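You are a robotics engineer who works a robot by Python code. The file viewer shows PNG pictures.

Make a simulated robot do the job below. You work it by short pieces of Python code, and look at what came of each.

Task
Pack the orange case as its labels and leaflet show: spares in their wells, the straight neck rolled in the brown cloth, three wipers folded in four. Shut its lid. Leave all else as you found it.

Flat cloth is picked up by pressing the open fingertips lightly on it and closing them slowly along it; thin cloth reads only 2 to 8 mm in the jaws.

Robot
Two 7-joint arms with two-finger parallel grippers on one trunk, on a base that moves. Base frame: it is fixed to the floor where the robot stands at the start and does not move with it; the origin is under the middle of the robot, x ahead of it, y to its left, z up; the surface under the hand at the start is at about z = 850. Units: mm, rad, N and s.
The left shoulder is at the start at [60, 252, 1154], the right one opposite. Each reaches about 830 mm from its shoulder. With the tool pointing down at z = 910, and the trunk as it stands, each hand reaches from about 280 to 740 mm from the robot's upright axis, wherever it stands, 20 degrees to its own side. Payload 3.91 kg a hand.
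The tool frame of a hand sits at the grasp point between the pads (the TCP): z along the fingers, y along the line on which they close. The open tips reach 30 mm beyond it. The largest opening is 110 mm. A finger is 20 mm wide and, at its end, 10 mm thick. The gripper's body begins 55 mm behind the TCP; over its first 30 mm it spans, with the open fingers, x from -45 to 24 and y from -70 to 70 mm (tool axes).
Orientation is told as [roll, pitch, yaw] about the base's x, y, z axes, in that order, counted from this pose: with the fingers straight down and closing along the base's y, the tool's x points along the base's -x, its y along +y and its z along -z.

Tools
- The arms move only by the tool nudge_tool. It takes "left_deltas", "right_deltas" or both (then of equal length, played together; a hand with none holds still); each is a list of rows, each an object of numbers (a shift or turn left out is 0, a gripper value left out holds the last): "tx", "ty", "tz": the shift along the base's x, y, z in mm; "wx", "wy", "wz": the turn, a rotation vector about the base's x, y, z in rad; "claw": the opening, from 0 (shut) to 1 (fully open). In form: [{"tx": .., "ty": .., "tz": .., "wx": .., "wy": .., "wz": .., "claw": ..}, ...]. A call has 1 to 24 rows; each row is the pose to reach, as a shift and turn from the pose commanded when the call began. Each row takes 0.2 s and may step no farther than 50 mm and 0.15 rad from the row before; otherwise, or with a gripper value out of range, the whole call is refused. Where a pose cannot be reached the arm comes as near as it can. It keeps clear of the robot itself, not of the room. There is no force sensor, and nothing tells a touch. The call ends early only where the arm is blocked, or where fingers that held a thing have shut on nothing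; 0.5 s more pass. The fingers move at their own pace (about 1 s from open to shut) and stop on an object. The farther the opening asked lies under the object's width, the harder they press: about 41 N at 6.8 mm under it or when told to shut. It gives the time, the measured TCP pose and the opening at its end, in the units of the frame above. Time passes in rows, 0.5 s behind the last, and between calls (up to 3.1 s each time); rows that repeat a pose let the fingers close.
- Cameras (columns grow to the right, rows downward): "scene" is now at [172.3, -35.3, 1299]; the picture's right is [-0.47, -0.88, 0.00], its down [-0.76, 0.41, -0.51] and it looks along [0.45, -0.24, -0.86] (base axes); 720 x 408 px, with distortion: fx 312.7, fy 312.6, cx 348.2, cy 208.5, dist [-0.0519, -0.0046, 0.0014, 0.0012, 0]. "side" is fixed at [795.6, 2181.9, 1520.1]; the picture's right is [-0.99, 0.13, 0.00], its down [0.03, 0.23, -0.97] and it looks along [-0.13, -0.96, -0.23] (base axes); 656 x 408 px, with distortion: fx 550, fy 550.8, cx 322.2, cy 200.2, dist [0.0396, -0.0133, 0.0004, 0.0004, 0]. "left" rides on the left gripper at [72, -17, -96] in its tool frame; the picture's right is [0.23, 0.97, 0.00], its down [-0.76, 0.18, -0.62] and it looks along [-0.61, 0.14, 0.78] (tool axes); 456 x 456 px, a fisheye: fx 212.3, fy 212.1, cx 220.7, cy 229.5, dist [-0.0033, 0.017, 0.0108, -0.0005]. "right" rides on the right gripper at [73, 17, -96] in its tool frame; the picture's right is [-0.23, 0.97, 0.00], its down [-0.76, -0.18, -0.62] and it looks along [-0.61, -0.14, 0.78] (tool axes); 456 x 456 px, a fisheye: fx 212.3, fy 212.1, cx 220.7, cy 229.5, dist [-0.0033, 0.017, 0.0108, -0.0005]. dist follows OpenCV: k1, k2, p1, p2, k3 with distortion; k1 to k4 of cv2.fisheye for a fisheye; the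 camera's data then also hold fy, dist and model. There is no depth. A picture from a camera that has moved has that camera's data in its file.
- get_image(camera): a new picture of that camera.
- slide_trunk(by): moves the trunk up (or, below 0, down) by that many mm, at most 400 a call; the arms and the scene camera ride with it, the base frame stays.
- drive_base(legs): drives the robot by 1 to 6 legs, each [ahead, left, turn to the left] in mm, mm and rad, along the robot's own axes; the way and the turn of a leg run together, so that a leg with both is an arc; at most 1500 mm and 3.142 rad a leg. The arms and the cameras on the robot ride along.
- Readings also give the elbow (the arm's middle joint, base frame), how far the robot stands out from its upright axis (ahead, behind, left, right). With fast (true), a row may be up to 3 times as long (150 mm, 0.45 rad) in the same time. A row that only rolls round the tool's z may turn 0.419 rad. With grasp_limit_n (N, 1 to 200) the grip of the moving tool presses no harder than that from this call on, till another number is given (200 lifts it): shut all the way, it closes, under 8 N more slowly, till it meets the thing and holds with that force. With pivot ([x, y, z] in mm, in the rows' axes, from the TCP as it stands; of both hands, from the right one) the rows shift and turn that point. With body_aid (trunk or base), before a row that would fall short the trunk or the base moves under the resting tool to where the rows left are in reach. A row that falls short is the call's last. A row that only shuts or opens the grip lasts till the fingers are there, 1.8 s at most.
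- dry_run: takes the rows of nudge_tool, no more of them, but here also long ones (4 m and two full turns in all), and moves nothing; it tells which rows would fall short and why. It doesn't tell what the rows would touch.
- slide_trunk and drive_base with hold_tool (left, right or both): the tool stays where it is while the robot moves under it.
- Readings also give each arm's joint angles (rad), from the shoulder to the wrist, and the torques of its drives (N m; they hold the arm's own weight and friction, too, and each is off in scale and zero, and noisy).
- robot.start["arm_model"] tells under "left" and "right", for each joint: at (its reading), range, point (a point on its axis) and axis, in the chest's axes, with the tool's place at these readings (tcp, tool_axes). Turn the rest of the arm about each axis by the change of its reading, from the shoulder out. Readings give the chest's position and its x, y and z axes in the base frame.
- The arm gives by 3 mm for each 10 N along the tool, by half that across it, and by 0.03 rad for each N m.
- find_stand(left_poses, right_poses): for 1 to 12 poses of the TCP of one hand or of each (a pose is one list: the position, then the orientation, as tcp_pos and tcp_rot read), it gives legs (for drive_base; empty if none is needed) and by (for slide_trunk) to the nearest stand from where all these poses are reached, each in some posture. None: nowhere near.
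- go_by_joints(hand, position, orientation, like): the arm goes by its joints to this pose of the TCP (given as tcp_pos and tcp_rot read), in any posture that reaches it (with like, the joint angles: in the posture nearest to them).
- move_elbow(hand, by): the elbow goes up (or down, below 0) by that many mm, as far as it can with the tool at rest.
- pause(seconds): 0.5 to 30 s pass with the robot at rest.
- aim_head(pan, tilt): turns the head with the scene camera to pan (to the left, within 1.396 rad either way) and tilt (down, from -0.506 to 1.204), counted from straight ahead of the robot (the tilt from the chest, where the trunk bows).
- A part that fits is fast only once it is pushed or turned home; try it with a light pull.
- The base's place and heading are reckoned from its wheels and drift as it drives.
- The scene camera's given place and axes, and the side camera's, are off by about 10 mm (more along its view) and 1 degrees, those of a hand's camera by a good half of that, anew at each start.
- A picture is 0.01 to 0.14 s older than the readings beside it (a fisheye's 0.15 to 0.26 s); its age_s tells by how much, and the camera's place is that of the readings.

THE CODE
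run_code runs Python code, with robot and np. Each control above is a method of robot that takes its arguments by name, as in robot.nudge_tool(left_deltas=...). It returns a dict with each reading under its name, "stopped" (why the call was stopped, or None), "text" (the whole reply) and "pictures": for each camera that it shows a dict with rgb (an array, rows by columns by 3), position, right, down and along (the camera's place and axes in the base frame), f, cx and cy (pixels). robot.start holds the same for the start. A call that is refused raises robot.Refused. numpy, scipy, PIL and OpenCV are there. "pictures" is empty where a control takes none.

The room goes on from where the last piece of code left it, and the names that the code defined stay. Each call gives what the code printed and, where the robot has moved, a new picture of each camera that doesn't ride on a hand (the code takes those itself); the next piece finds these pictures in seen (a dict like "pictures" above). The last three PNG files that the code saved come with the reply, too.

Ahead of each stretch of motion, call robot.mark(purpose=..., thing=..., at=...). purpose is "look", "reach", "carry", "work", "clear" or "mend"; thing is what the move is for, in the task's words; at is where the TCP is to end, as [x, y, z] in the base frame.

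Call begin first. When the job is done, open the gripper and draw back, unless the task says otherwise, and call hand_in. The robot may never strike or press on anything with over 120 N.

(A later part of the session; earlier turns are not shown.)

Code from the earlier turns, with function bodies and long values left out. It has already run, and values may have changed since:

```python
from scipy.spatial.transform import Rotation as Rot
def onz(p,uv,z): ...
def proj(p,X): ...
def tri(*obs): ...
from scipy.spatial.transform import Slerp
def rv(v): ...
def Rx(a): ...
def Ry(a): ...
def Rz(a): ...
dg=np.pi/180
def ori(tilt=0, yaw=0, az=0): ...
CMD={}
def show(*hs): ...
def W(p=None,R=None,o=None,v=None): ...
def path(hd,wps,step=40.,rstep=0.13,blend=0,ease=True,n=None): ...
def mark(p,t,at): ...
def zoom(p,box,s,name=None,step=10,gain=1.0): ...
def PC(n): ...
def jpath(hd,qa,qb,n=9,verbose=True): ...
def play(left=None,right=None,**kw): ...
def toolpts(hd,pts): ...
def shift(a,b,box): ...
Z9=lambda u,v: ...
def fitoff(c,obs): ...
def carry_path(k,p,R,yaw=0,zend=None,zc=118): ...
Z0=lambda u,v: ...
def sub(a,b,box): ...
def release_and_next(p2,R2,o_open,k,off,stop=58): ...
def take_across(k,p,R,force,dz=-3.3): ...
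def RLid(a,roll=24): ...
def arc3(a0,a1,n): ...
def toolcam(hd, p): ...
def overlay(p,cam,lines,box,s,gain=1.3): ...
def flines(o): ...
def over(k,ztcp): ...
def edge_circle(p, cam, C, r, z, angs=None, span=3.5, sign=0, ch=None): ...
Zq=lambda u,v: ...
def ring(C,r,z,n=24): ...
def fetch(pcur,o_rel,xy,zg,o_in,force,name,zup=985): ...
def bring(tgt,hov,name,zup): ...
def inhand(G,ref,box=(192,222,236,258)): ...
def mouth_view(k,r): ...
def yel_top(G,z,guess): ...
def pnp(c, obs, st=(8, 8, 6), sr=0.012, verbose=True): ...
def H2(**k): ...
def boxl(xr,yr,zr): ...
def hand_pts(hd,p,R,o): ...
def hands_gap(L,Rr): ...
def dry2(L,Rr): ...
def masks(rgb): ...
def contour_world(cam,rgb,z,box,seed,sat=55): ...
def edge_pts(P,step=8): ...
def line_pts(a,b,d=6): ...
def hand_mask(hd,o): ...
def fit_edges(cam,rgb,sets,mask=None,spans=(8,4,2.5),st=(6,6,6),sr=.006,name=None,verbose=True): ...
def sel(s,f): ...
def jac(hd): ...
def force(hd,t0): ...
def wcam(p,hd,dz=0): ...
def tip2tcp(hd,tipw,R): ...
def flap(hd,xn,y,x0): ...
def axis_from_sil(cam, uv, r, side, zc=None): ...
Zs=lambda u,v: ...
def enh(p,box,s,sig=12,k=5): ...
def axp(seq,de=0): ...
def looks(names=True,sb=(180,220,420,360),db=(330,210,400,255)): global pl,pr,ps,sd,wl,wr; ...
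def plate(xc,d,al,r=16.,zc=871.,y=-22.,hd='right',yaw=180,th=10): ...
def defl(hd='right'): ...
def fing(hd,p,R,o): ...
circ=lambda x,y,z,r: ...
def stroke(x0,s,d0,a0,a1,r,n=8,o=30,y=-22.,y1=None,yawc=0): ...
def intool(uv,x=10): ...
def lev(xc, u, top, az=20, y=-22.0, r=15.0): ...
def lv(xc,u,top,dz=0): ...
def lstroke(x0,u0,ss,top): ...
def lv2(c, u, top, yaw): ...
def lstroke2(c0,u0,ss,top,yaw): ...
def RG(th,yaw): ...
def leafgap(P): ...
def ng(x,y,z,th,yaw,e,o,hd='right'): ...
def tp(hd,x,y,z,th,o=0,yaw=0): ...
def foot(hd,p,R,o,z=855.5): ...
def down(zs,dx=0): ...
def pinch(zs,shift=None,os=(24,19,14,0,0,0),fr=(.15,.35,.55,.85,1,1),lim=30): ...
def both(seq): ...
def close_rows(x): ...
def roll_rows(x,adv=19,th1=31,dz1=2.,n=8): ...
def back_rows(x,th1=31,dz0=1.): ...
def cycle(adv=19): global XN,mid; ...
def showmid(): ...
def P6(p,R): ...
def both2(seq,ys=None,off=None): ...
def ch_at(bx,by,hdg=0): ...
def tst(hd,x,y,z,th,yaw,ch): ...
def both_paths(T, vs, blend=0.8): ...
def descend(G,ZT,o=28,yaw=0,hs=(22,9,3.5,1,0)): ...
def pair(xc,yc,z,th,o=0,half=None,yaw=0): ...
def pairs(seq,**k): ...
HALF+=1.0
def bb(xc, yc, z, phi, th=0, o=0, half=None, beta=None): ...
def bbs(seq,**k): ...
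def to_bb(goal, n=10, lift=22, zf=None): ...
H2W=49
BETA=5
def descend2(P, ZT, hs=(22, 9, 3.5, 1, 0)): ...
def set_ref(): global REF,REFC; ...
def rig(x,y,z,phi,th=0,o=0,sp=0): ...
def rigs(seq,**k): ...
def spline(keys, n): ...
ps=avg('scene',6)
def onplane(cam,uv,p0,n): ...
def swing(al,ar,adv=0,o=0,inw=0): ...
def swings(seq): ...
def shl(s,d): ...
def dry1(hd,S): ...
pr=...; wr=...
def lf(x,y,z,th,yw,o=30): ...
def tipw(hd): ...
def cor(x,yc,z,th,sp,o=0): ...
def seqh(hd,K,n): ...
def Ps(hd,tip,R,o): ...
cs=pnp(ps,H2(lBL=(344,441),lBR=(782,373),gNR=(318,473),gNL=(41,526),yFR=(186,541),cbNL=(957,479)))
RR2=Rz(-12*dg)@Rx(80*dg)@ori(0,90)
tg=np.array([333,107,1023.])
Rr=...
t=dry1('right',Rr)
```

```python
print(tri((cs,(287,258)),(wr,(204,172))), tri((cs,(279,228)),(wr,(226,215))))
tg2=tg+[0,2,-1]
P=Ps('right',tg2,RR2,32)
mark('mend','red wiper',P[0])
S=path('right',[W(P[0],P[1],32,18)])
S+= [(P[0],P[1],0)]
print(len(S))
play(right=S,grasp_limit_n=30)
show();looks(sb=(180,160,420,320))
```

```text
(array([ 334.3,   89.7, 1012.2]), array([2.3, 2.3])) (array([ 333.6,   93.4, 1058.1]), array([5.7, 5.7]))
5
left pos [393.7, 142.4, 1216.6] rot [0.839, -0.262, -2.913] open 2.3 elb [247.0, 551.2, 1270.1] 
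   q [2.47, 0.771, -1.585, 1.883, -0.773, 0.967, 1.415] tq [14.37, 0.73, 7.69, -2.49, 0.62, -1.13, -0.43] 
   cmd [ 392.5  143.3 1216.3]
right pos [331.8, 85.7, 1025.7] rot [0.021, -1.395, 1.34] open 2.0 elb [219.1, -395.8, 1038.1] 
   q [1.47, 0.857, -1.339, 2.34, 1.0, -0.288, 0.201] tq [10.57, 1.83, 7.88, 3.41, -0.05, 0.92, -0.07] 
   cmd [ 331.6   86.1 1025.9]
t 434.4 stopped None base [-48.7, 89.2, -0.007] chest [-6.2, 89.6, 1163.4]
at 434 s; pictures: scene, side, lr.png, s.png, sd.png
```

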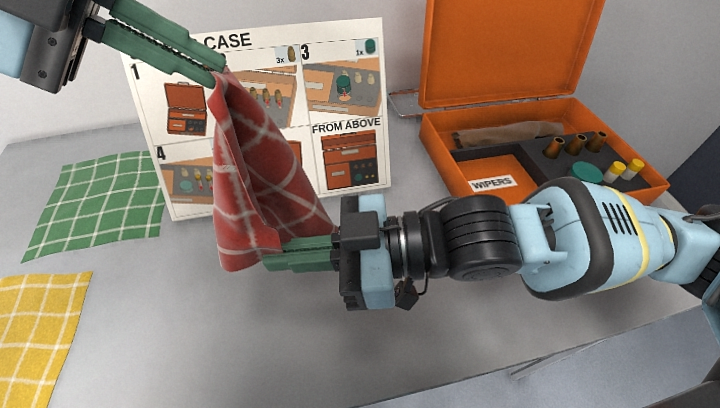

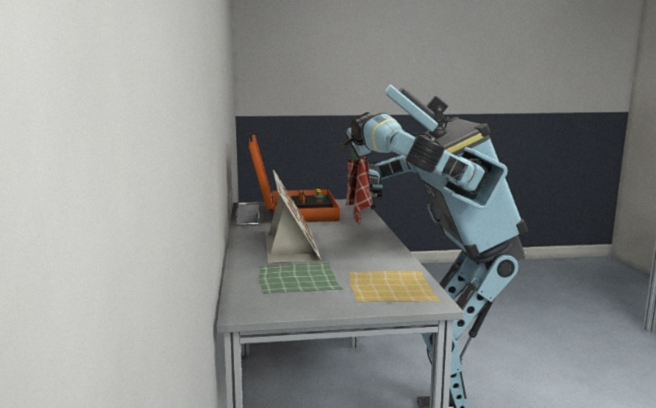

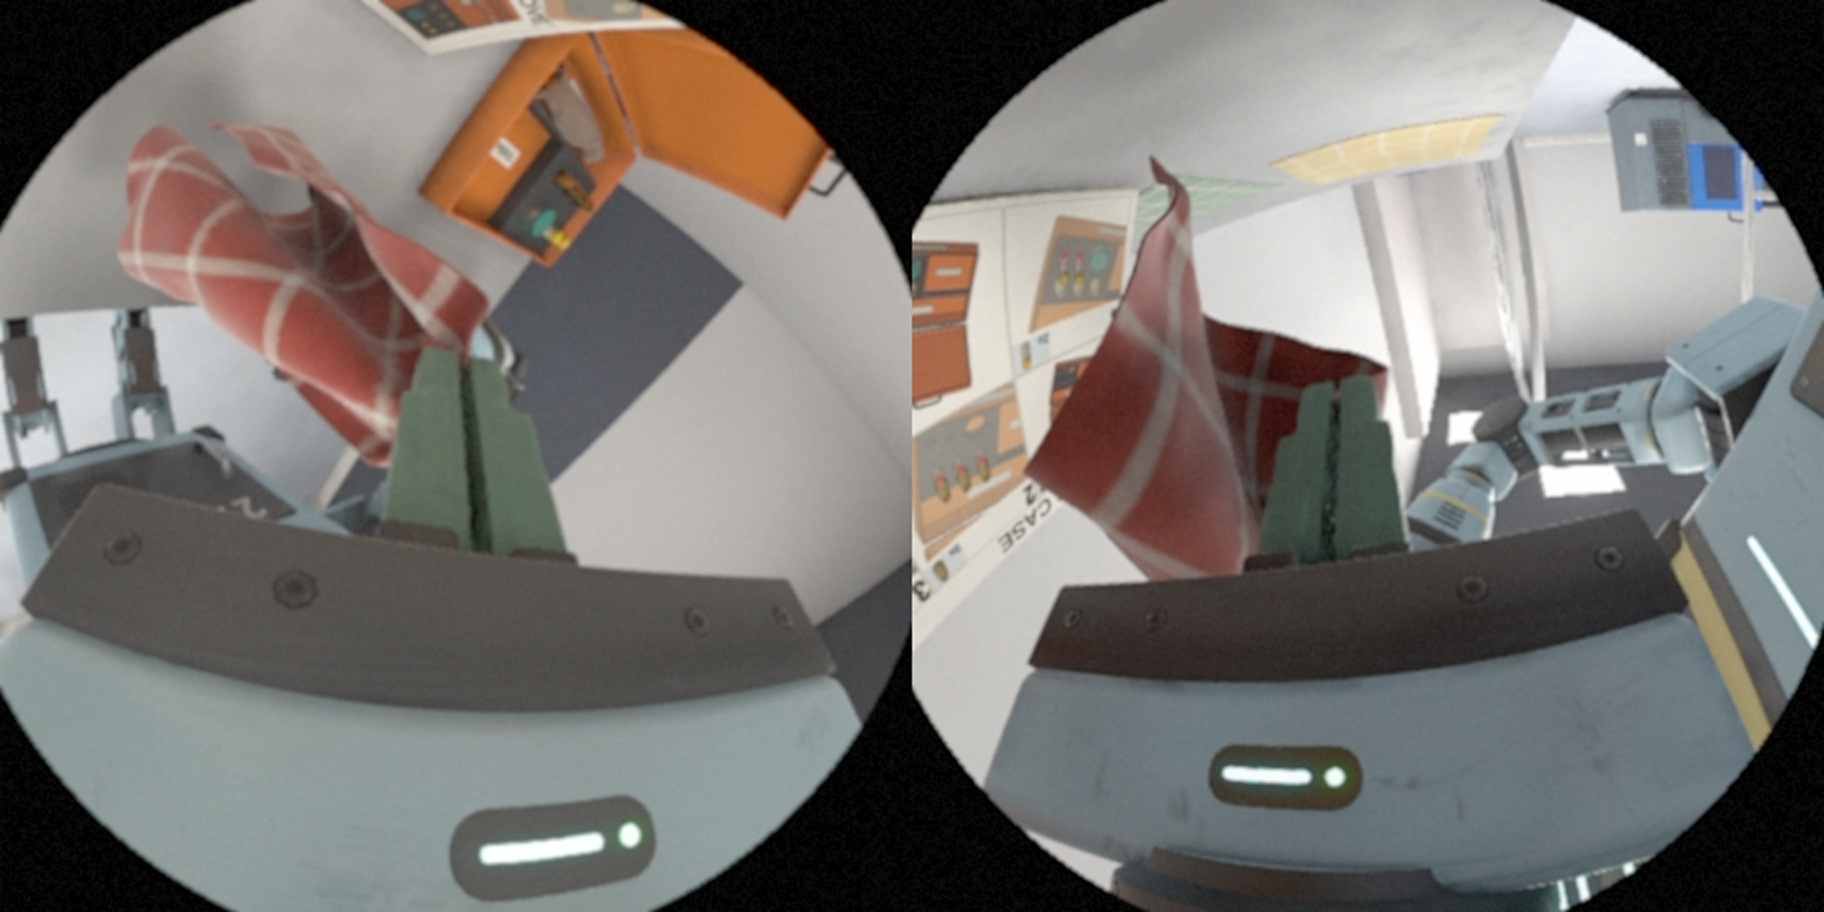

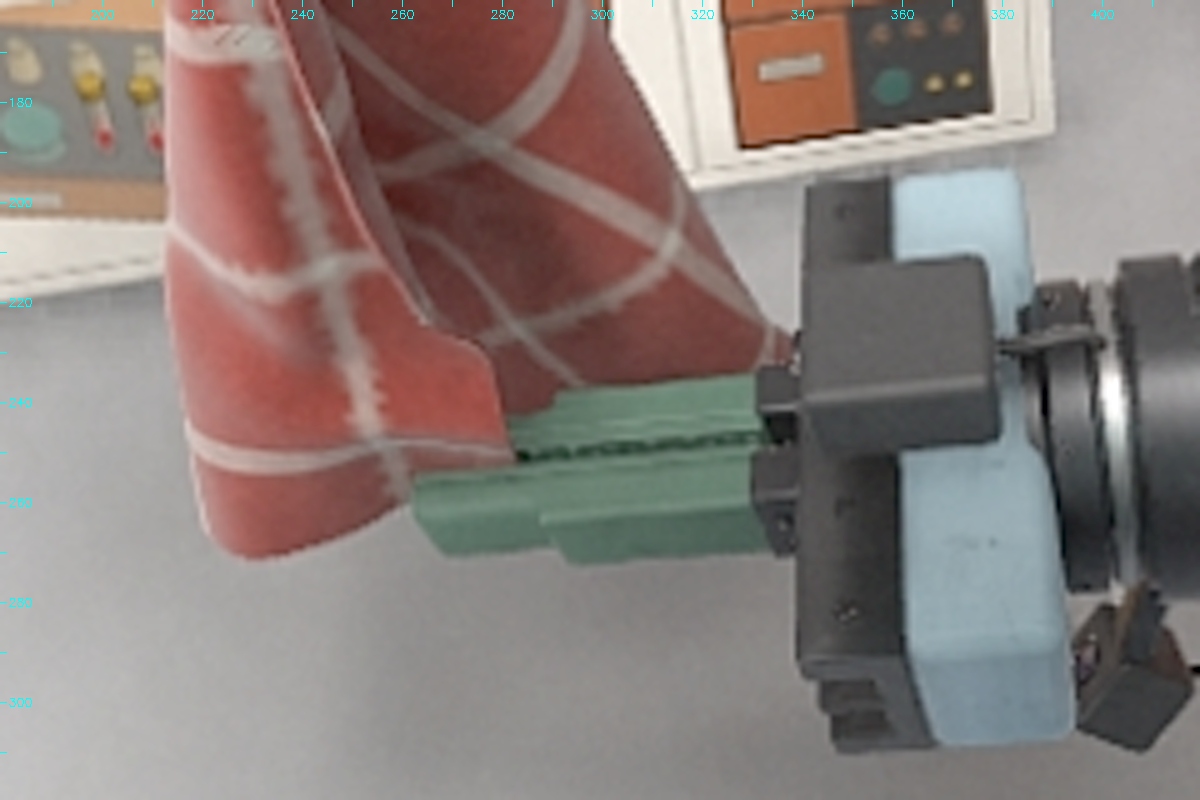

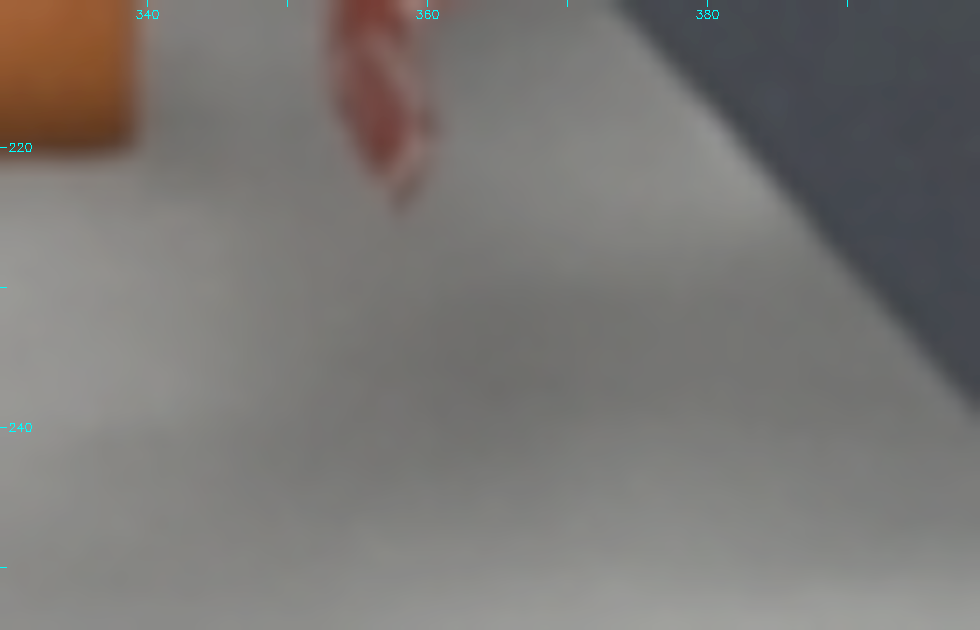

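```python
l0,r0=tipw('left'),tipw('right');l1=np.array([400,155,1135.]);d0=r0-l0;D0=np.linalg.norm(d0);print(D0)
RLa=Rx(-22*dg)@ori(0,215);RRa=Rx(22*dg)@ori(0,90)
u0=d0/D0;u1=np.array([0,-1.,0]);ax=np.cross(u0,u1);an=np.arccos(u0@u1);ax/=np.linalg.norm(ax)
n=12;wt=np.ones(n);wt[0]=wt[-1]=.4;wt[1]=wt[-2]=.8;ts=np.cumsum(wt)/wt.sum()
L=[];Rr=[]
for t in ts:
    t=min(t,1.)
    lt=l0+(l1-l0)*np.array([t,t,t**1.7]);rt=lt+(D0+(192-D0)*t)*(rv(ax*an*t)@u0)
    L.append(Ps('left',lt,Slerp([0,1],Rot.from_matrix(np.array([CMD['left'][1],RLa])))(t).as_matrix(),0))
    Rr.append(Ps('right',rt,Slerp([0,1],Rot.from_matrix(np.array([CMD['right'][1],RRa])))(t).as_matrix(),0))
print(hands_gap(L,Rr));print(dry2(L,Rr))
print([round(np.linalg.norm(Rr[i+1][0]-Rr[i][0])) for i in range(n-1)])
```

```text
186.9063936841114
[150, 156, 163, 166, 170, 174, 176, 175, 175, 174, 167, 162]
every row is in reach
[19, 23, 23, 23, 22, 22, 21, 21, 21, 17, 9]
at 434 s; pictures: scene, side
```

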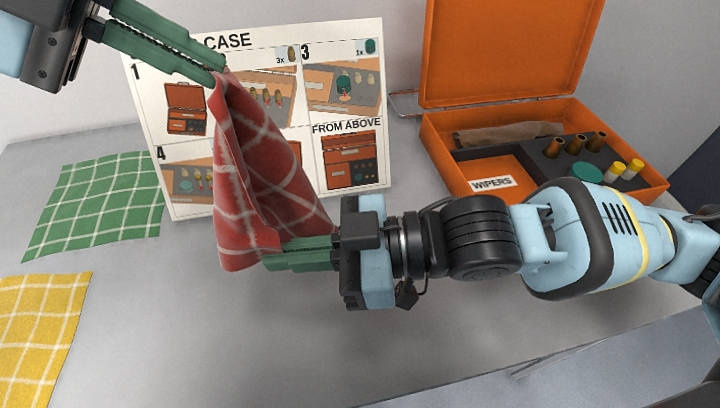

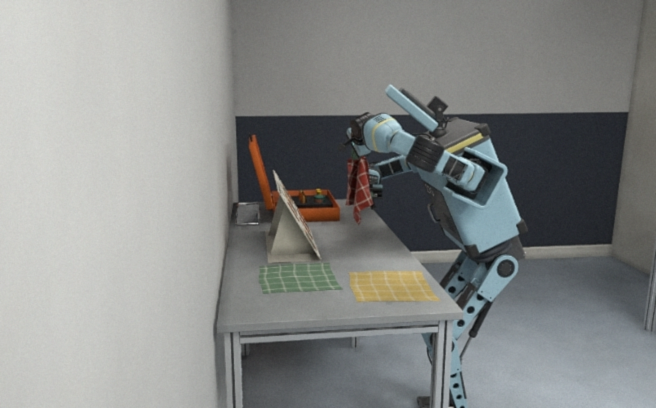

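```python
mark('mend','red wiper',Rr[-1][0])
play(left=L,right=Rr)
defl('left');defl('right');show();looks(sb=(160,100,440,330),db=(330,140,400,255))
```

```text
left defl [0.9, -1.1, 0.4] rot [-0.17, 0.12, -0.05]
right defl [-0.3, -0.1, -0.5] rot [0.12, -0.11, 0.14]
left pos [403.4, 175.4, 1160.2] rot [0.321, -0.22, -2.567] open 2.3 elb [250.0, 514.2, 1316.9] 
   q [2.628, 0.635, -1.819, 1.822, -0.888, 1.237, 1.716] tq [14.38, 2.0, 6.77, -3.22, 0.34, -0.76, -0.63] 
   cmd [ 402.5  176.5 1159.8]
right pos [404.4, -42.3, 1161.0] rot [-0.002, -0.386, 1.574] open 2.0 elb [255.9, -369.1, 1247.0] 
   q [2.344, 0.75, -1.45, 1.836, 2.07, -1.484, -0.419] tq [13.92, -0.96, 8.41, -1.92, 0.09, 0.38, -0.04] 
   cmd [ 404.7  -42.2 1161.5]
t 437.3 stopped None base [-48.7, 89.2, -0.007] chest [-6.8, 89.5, 1164.6]
at 439 s; pictures: scene, side, lr.png, s.png, sd.png
```

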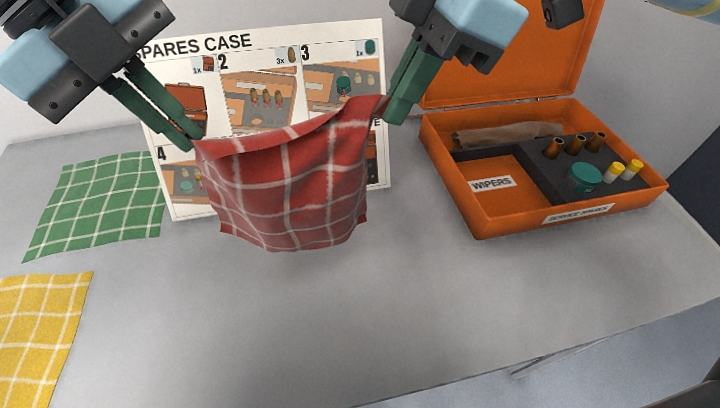

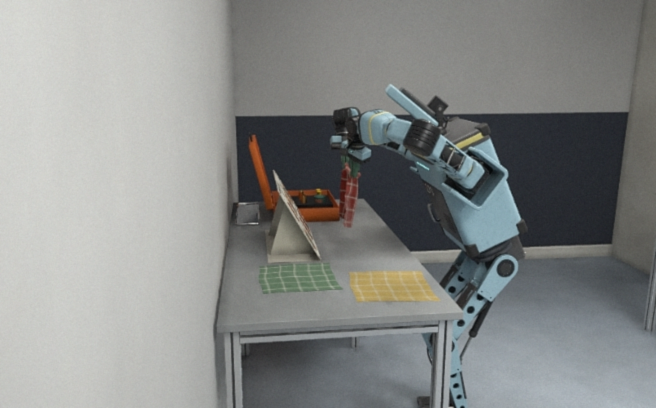

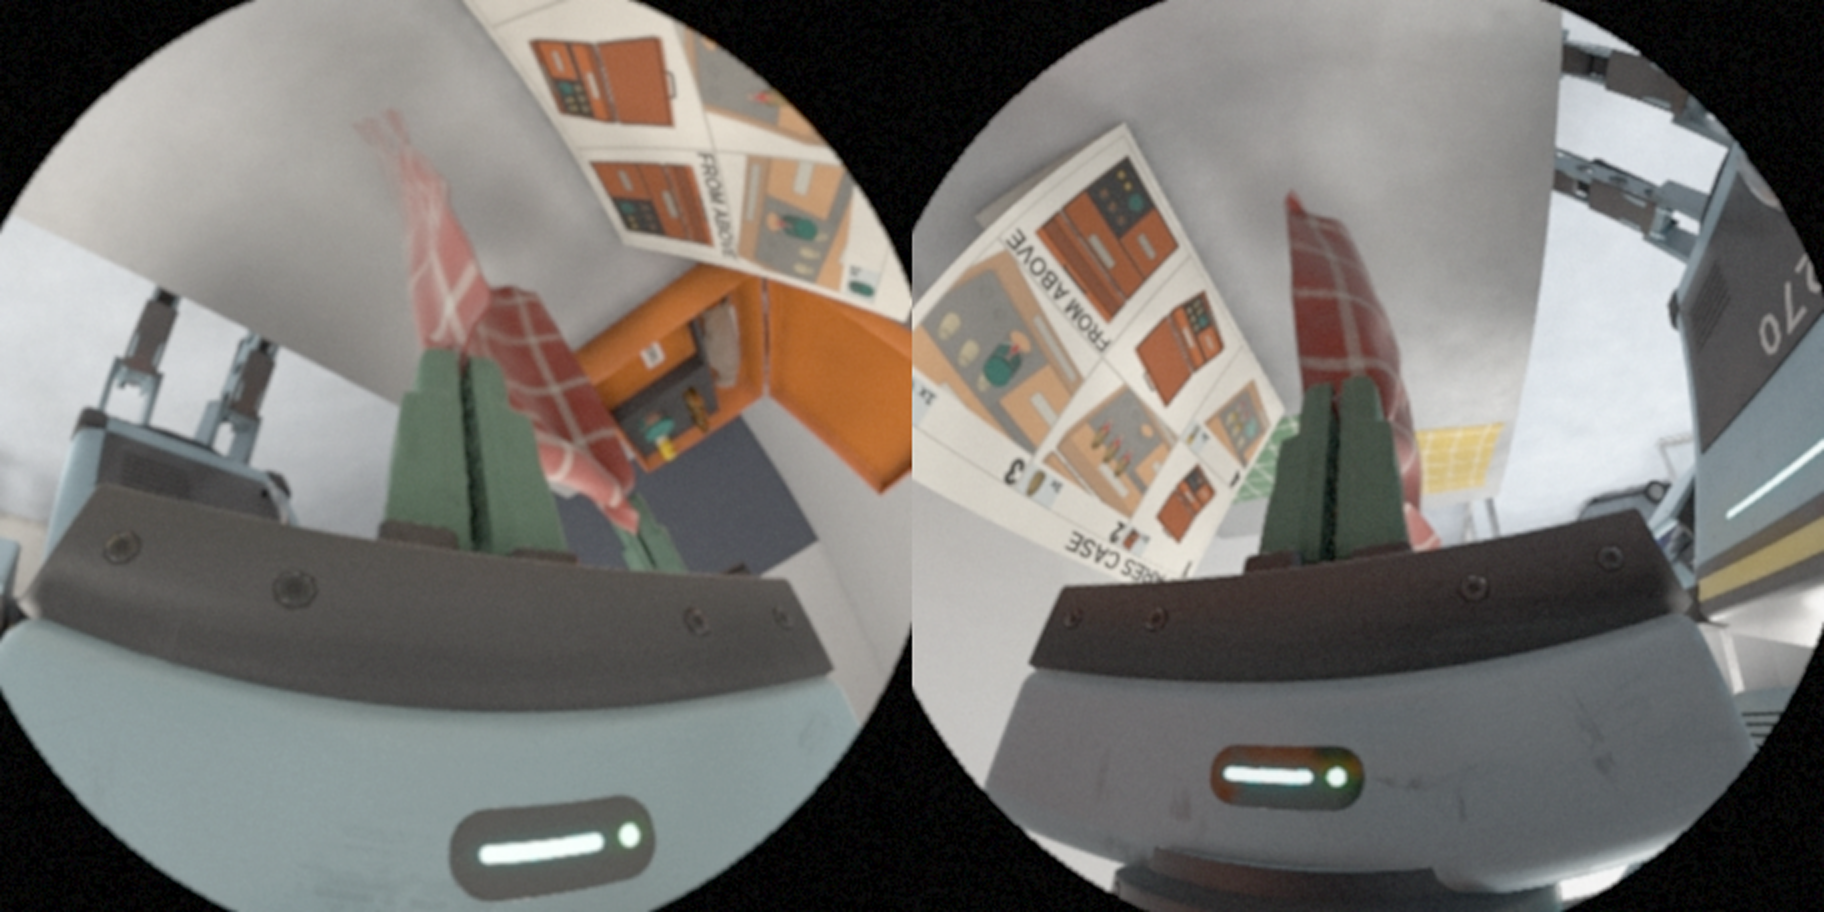

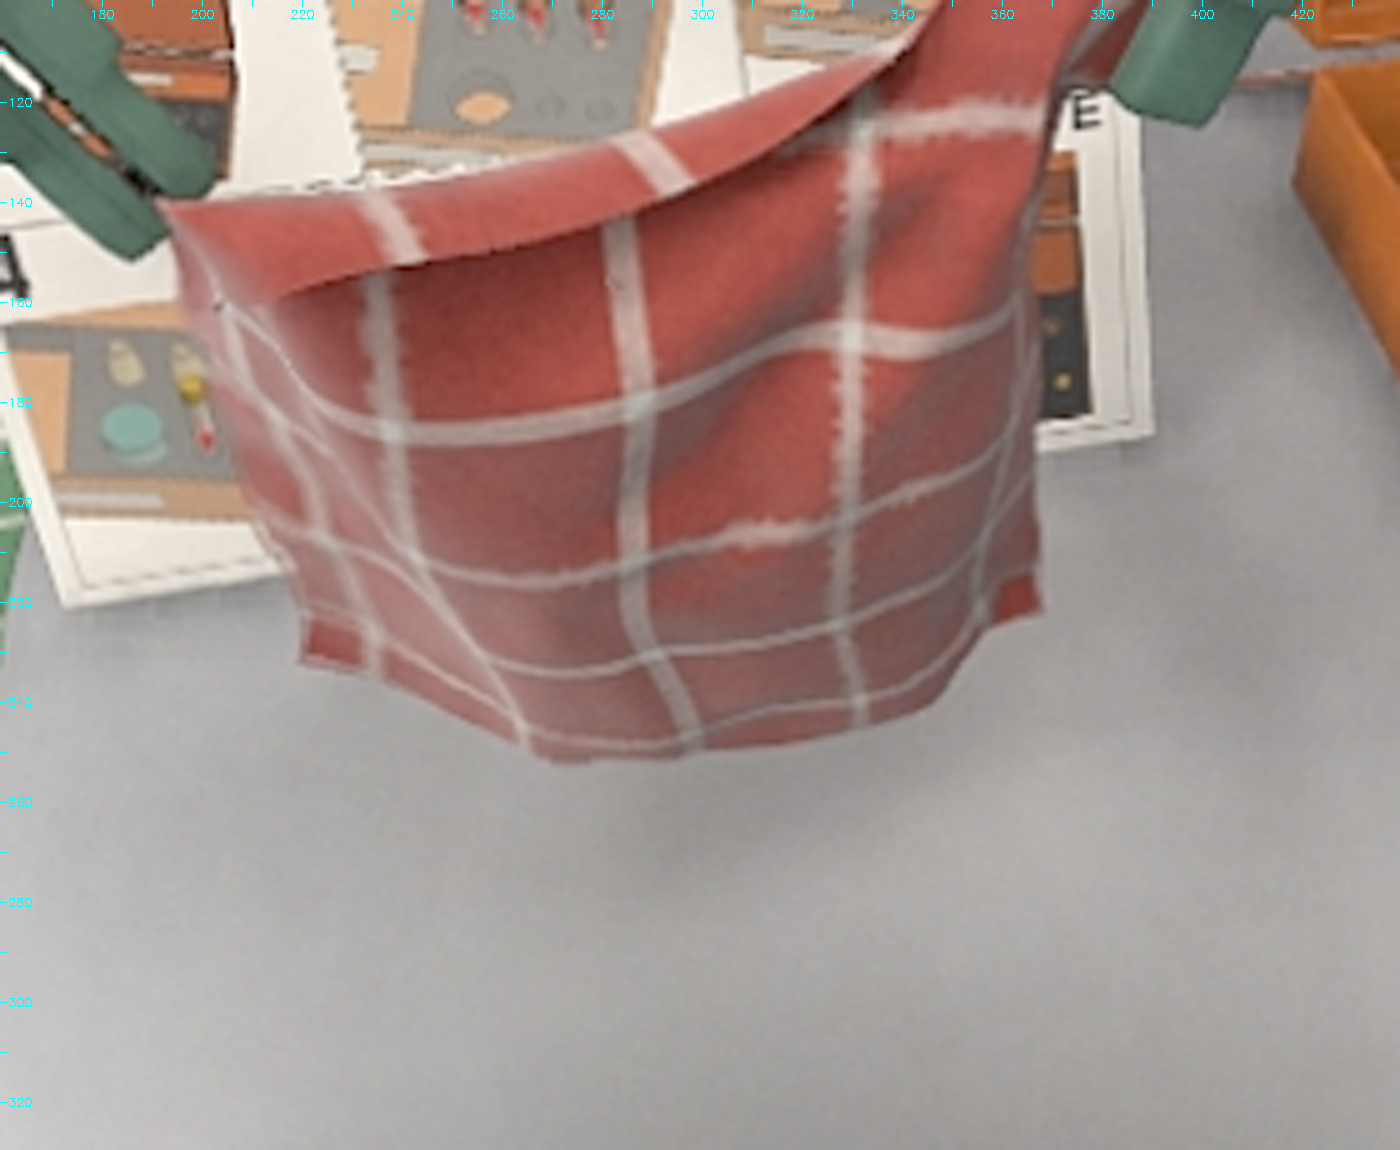

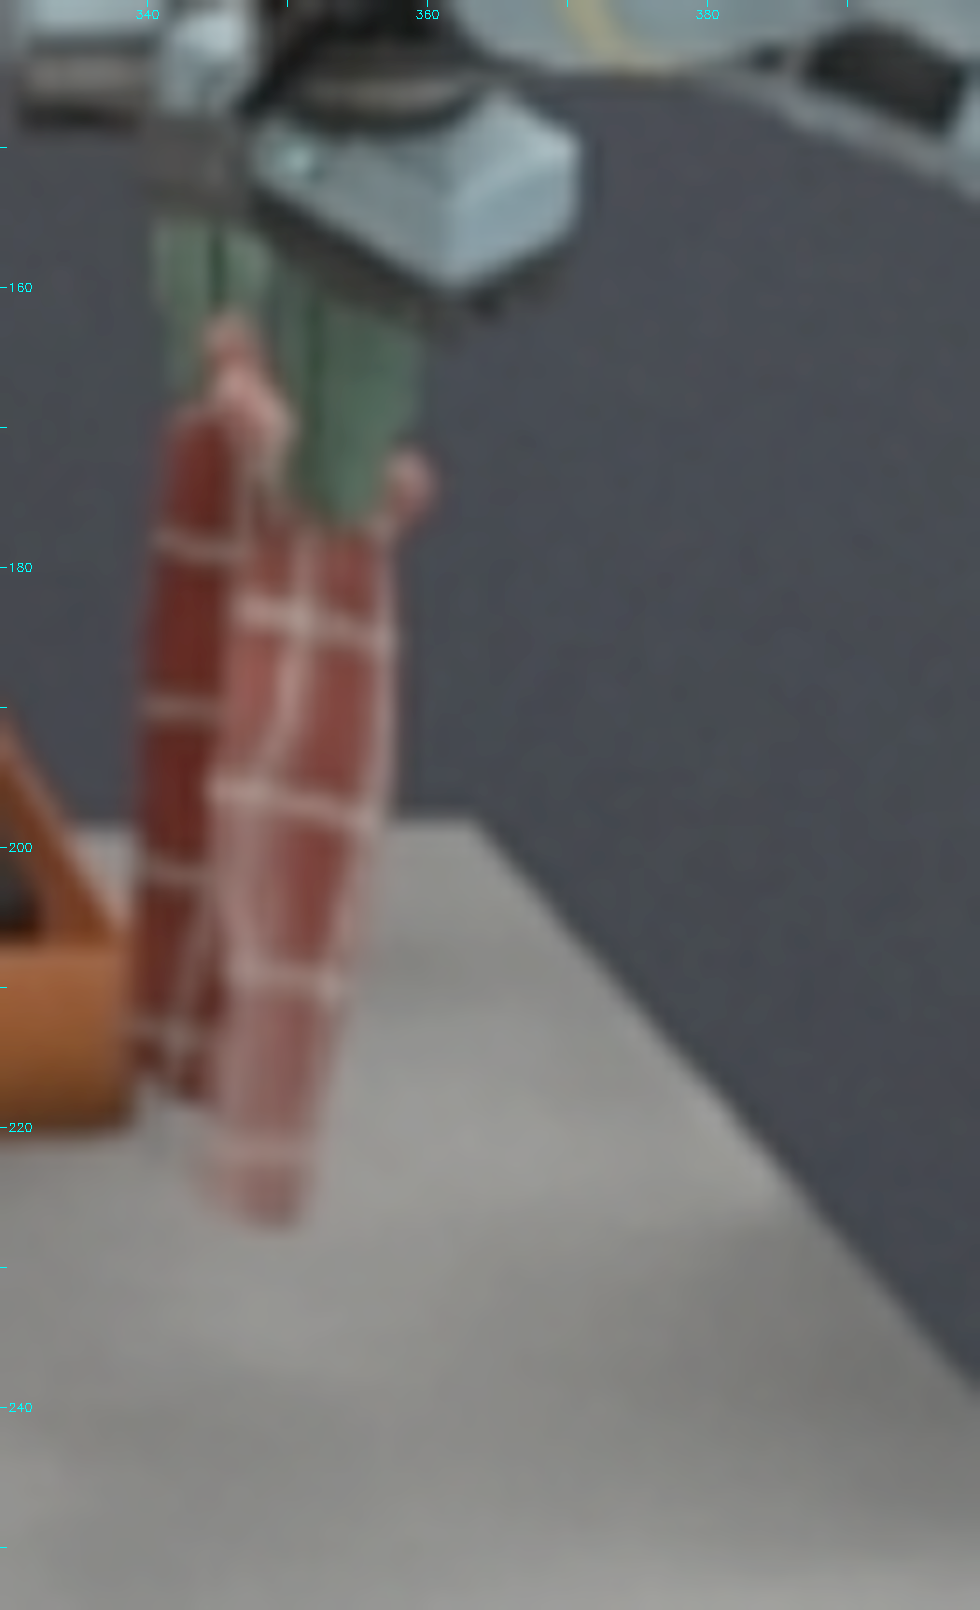

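```python
looks(sb=(160,70,420,270),db=(330,140,400,255))
print(proj(cs,np.array([tipw('left'),tipw('right')])))
for nm,uv in dict(BL=(220,232),BR=(367,221),BM=(297,249)).items():
    print(nm,[onz(cs,uv,z).round(0).tolist() for z in (895,905,915)])
```

```text
[[190.5 137.9]
 [392.8 112. ]]
BL [[474.0, 205.0, 895.0], [466.0, 201.0, 905.0], [458.0, 198.0, 915.0]]
BR [[446.0, -35.0, 895.0], [439.0, -33.0, 905.0], [432.0, -31.0, 915.0]]
BM [[416.0, 85.0, 895.0], [410.0, 84.0, 905.0], [403.0, 84.0, 915.0]]
at 439 s; pictures: lr.png, s.png, sd.png
```

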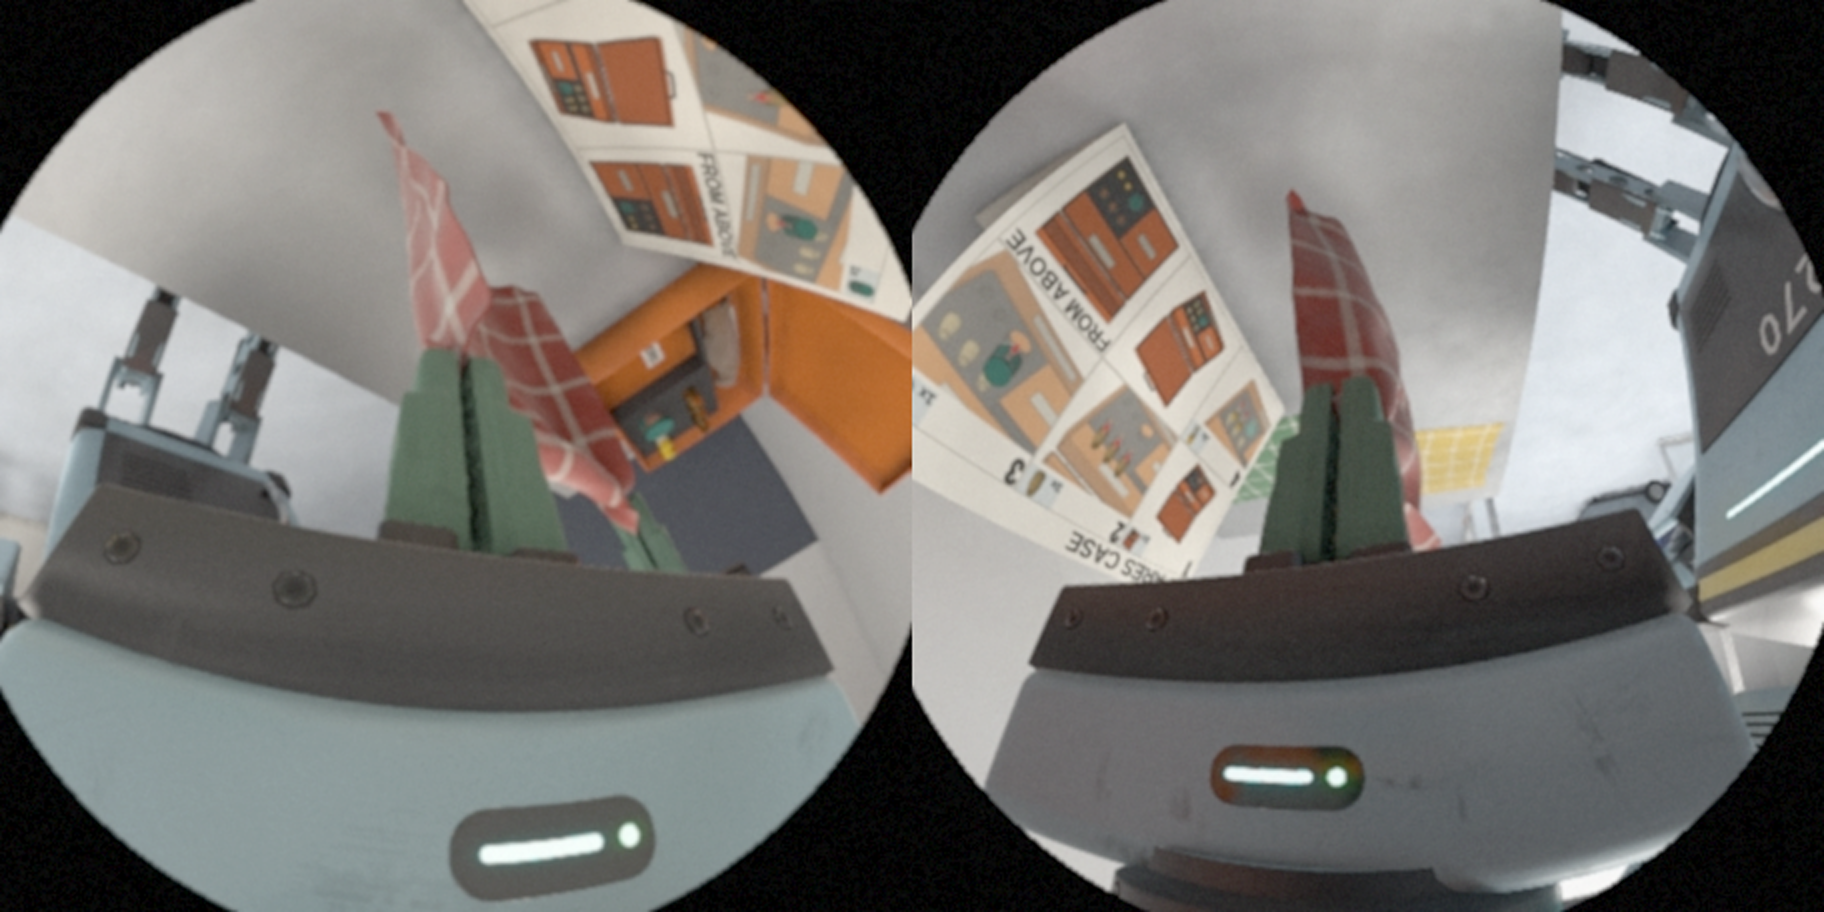

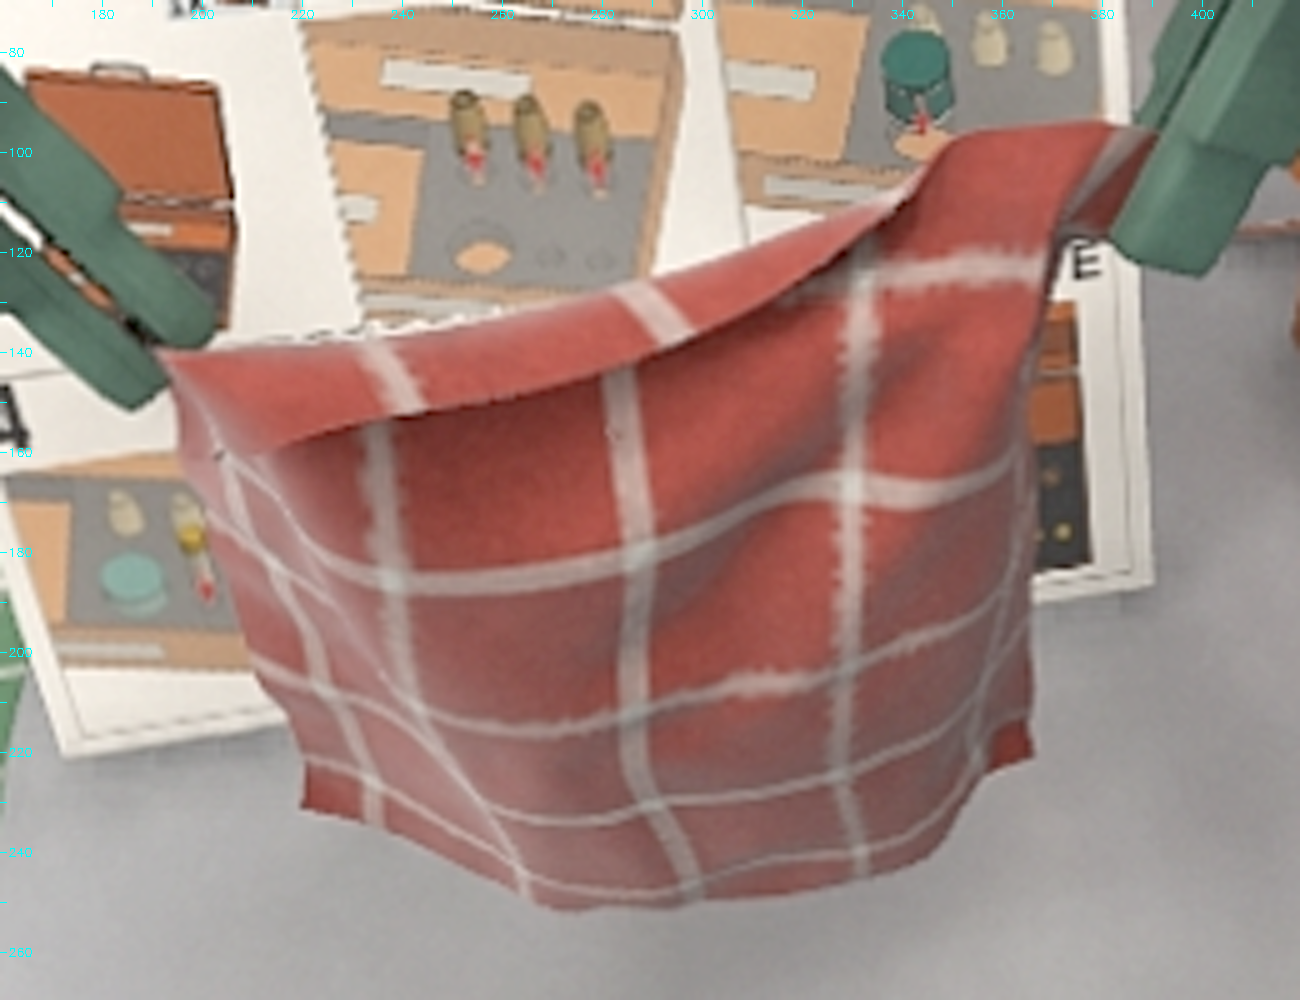

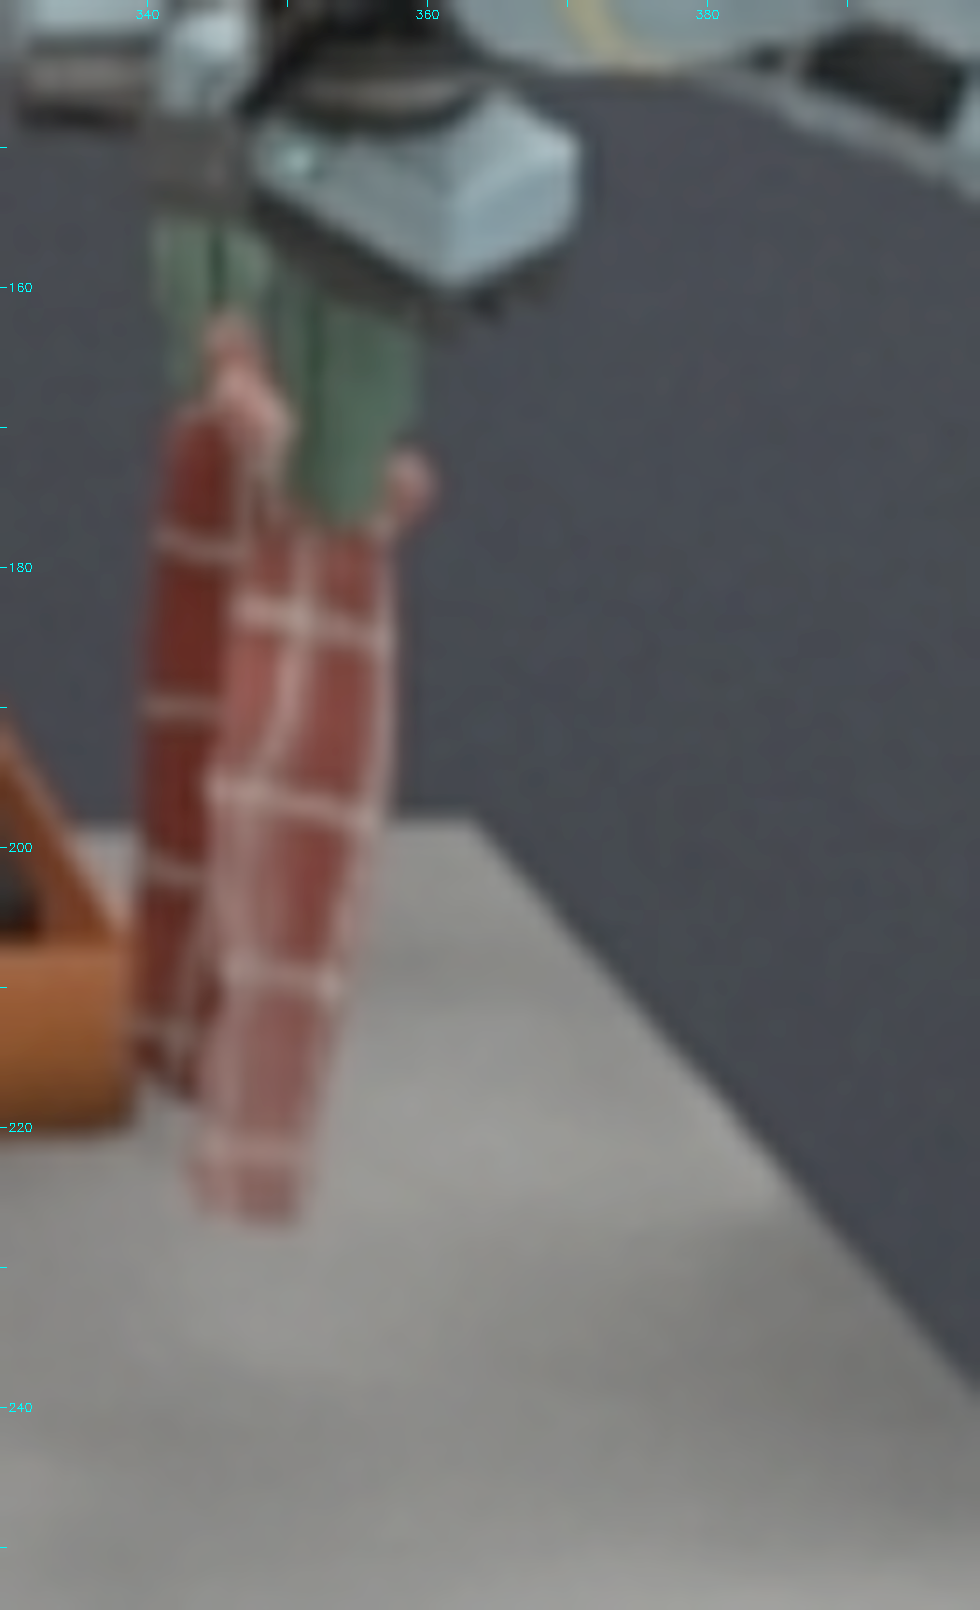

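```python
def sf(x,z,th,f,dy=0,dxl=0,dzl=0,o=0):
    # f: 0 = present hand attitudes, 1 = the ones for laying
    RL=Ry(th*dg)@Rx((-22+12*f)*dg)@ori(0,215+20*f);RR=Ry(th*dg)@Rx((22-20*f)*dg)@ori(0,90)
    return Ps('left',(x+dxl,155+3*f+dy,z+dzl),RL,o),Ps('right',(x,-37-8*f+dy,z),RR,o)
K=[(400,1135,0,0,0),(432,1128,0,0,.35),(450,1108,0,0,.8),(436,1082,0,0,1),(400,1055,0,0,1),(355,1020,0,0,1),(310,986,0,0,1),(280,962,0,0,1),(266,948,0,0,1)]
from scipy.interpolate import PchipInterpolator
def spl(K,n,w):
    K=np.array(K,float);s=np.r_[0,np.cumsum(np.linalg.norm(np.diff(K,axis=0)*np.array(w),axis=1))];f=PchipInterpolator(s,K)
    wt=np.ones(n);wt[0]=wt[-1]=.4;wt[1]=wt[-2]=.8
    return [tuple(f(t)) for t in np.minimum(np.cumsum(wt)/wt.sum()*s[-1],s[-1])]
Q=spl(K,19,[1,1,0,0,0]);LR=[sf(x,z,th,f) for x,z,th,_,f in Q];L=[a for a,b in LR];Rr=[b for a,b in LR]
print(hands_gap(L,Rr),[leafgap(hand_pts('left',*a)) for a in L]);t=dry2(L,Rr);print(t)
if 'every row' in t:
    mark('mend','red wiper',Rr[-1][0])
    play(left=L,right=Rr)
    defl('left');defl('right');show();looks(sb=(180,190,440,400),db=(330,200,410,260))
```

```text
[159, 154, 145, 135, 130, 128, 128, 128, 128, 128, 128, 128, 128, 128, 128, 128, 128, 128, 128] [250, 240, 224, 205, 200, 201, 206, 213, 220, 225, 231, 237, 243, 249, 255, 261, 266, 269, 270]
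every row is in reach
left defl [0.5, -1.0, 0.5] rot [-0.09, -0.09, -0.05]
right defl [-0.3, 0.2, -0.3] rot [0.01, -0.11, -0.22]
left pos [269.0, 172.5, 975.0] rot [0.103, -0.143, -2.19] open 2.3 elb [276.8, 477.0, 1308.3] 
   q [2.588, 0.503, -2.11, 2.398, -1.401, 0.885, 2.69] tq [12.04, 3.29, 5.81, -2.27, 0.38, -0.41, -0.53] 
   cmd [268.5 173.5 974.5]
right pos [270.4, -39.8, 976.4] rot [-0.002, -0.035, 1.567] open 2.0 elb [280.1, -352.1, 1208.0] 
   q [2.224, 0.686, -1.74, 2.414, 1.651, -1.393, 0.136] tq [11.75, -0.1, 7.49, -0.72, -0.01, -0.08, -0.14] 
   cmd [270.7 -40.  976.7]
t 443.4 stopped None base [-48.7, 89.2, -0.007] chest [-6.3, 89.7, 1162.8]
at 443 s; pictures: scene, side, lr.png, s.png, sd.png
```

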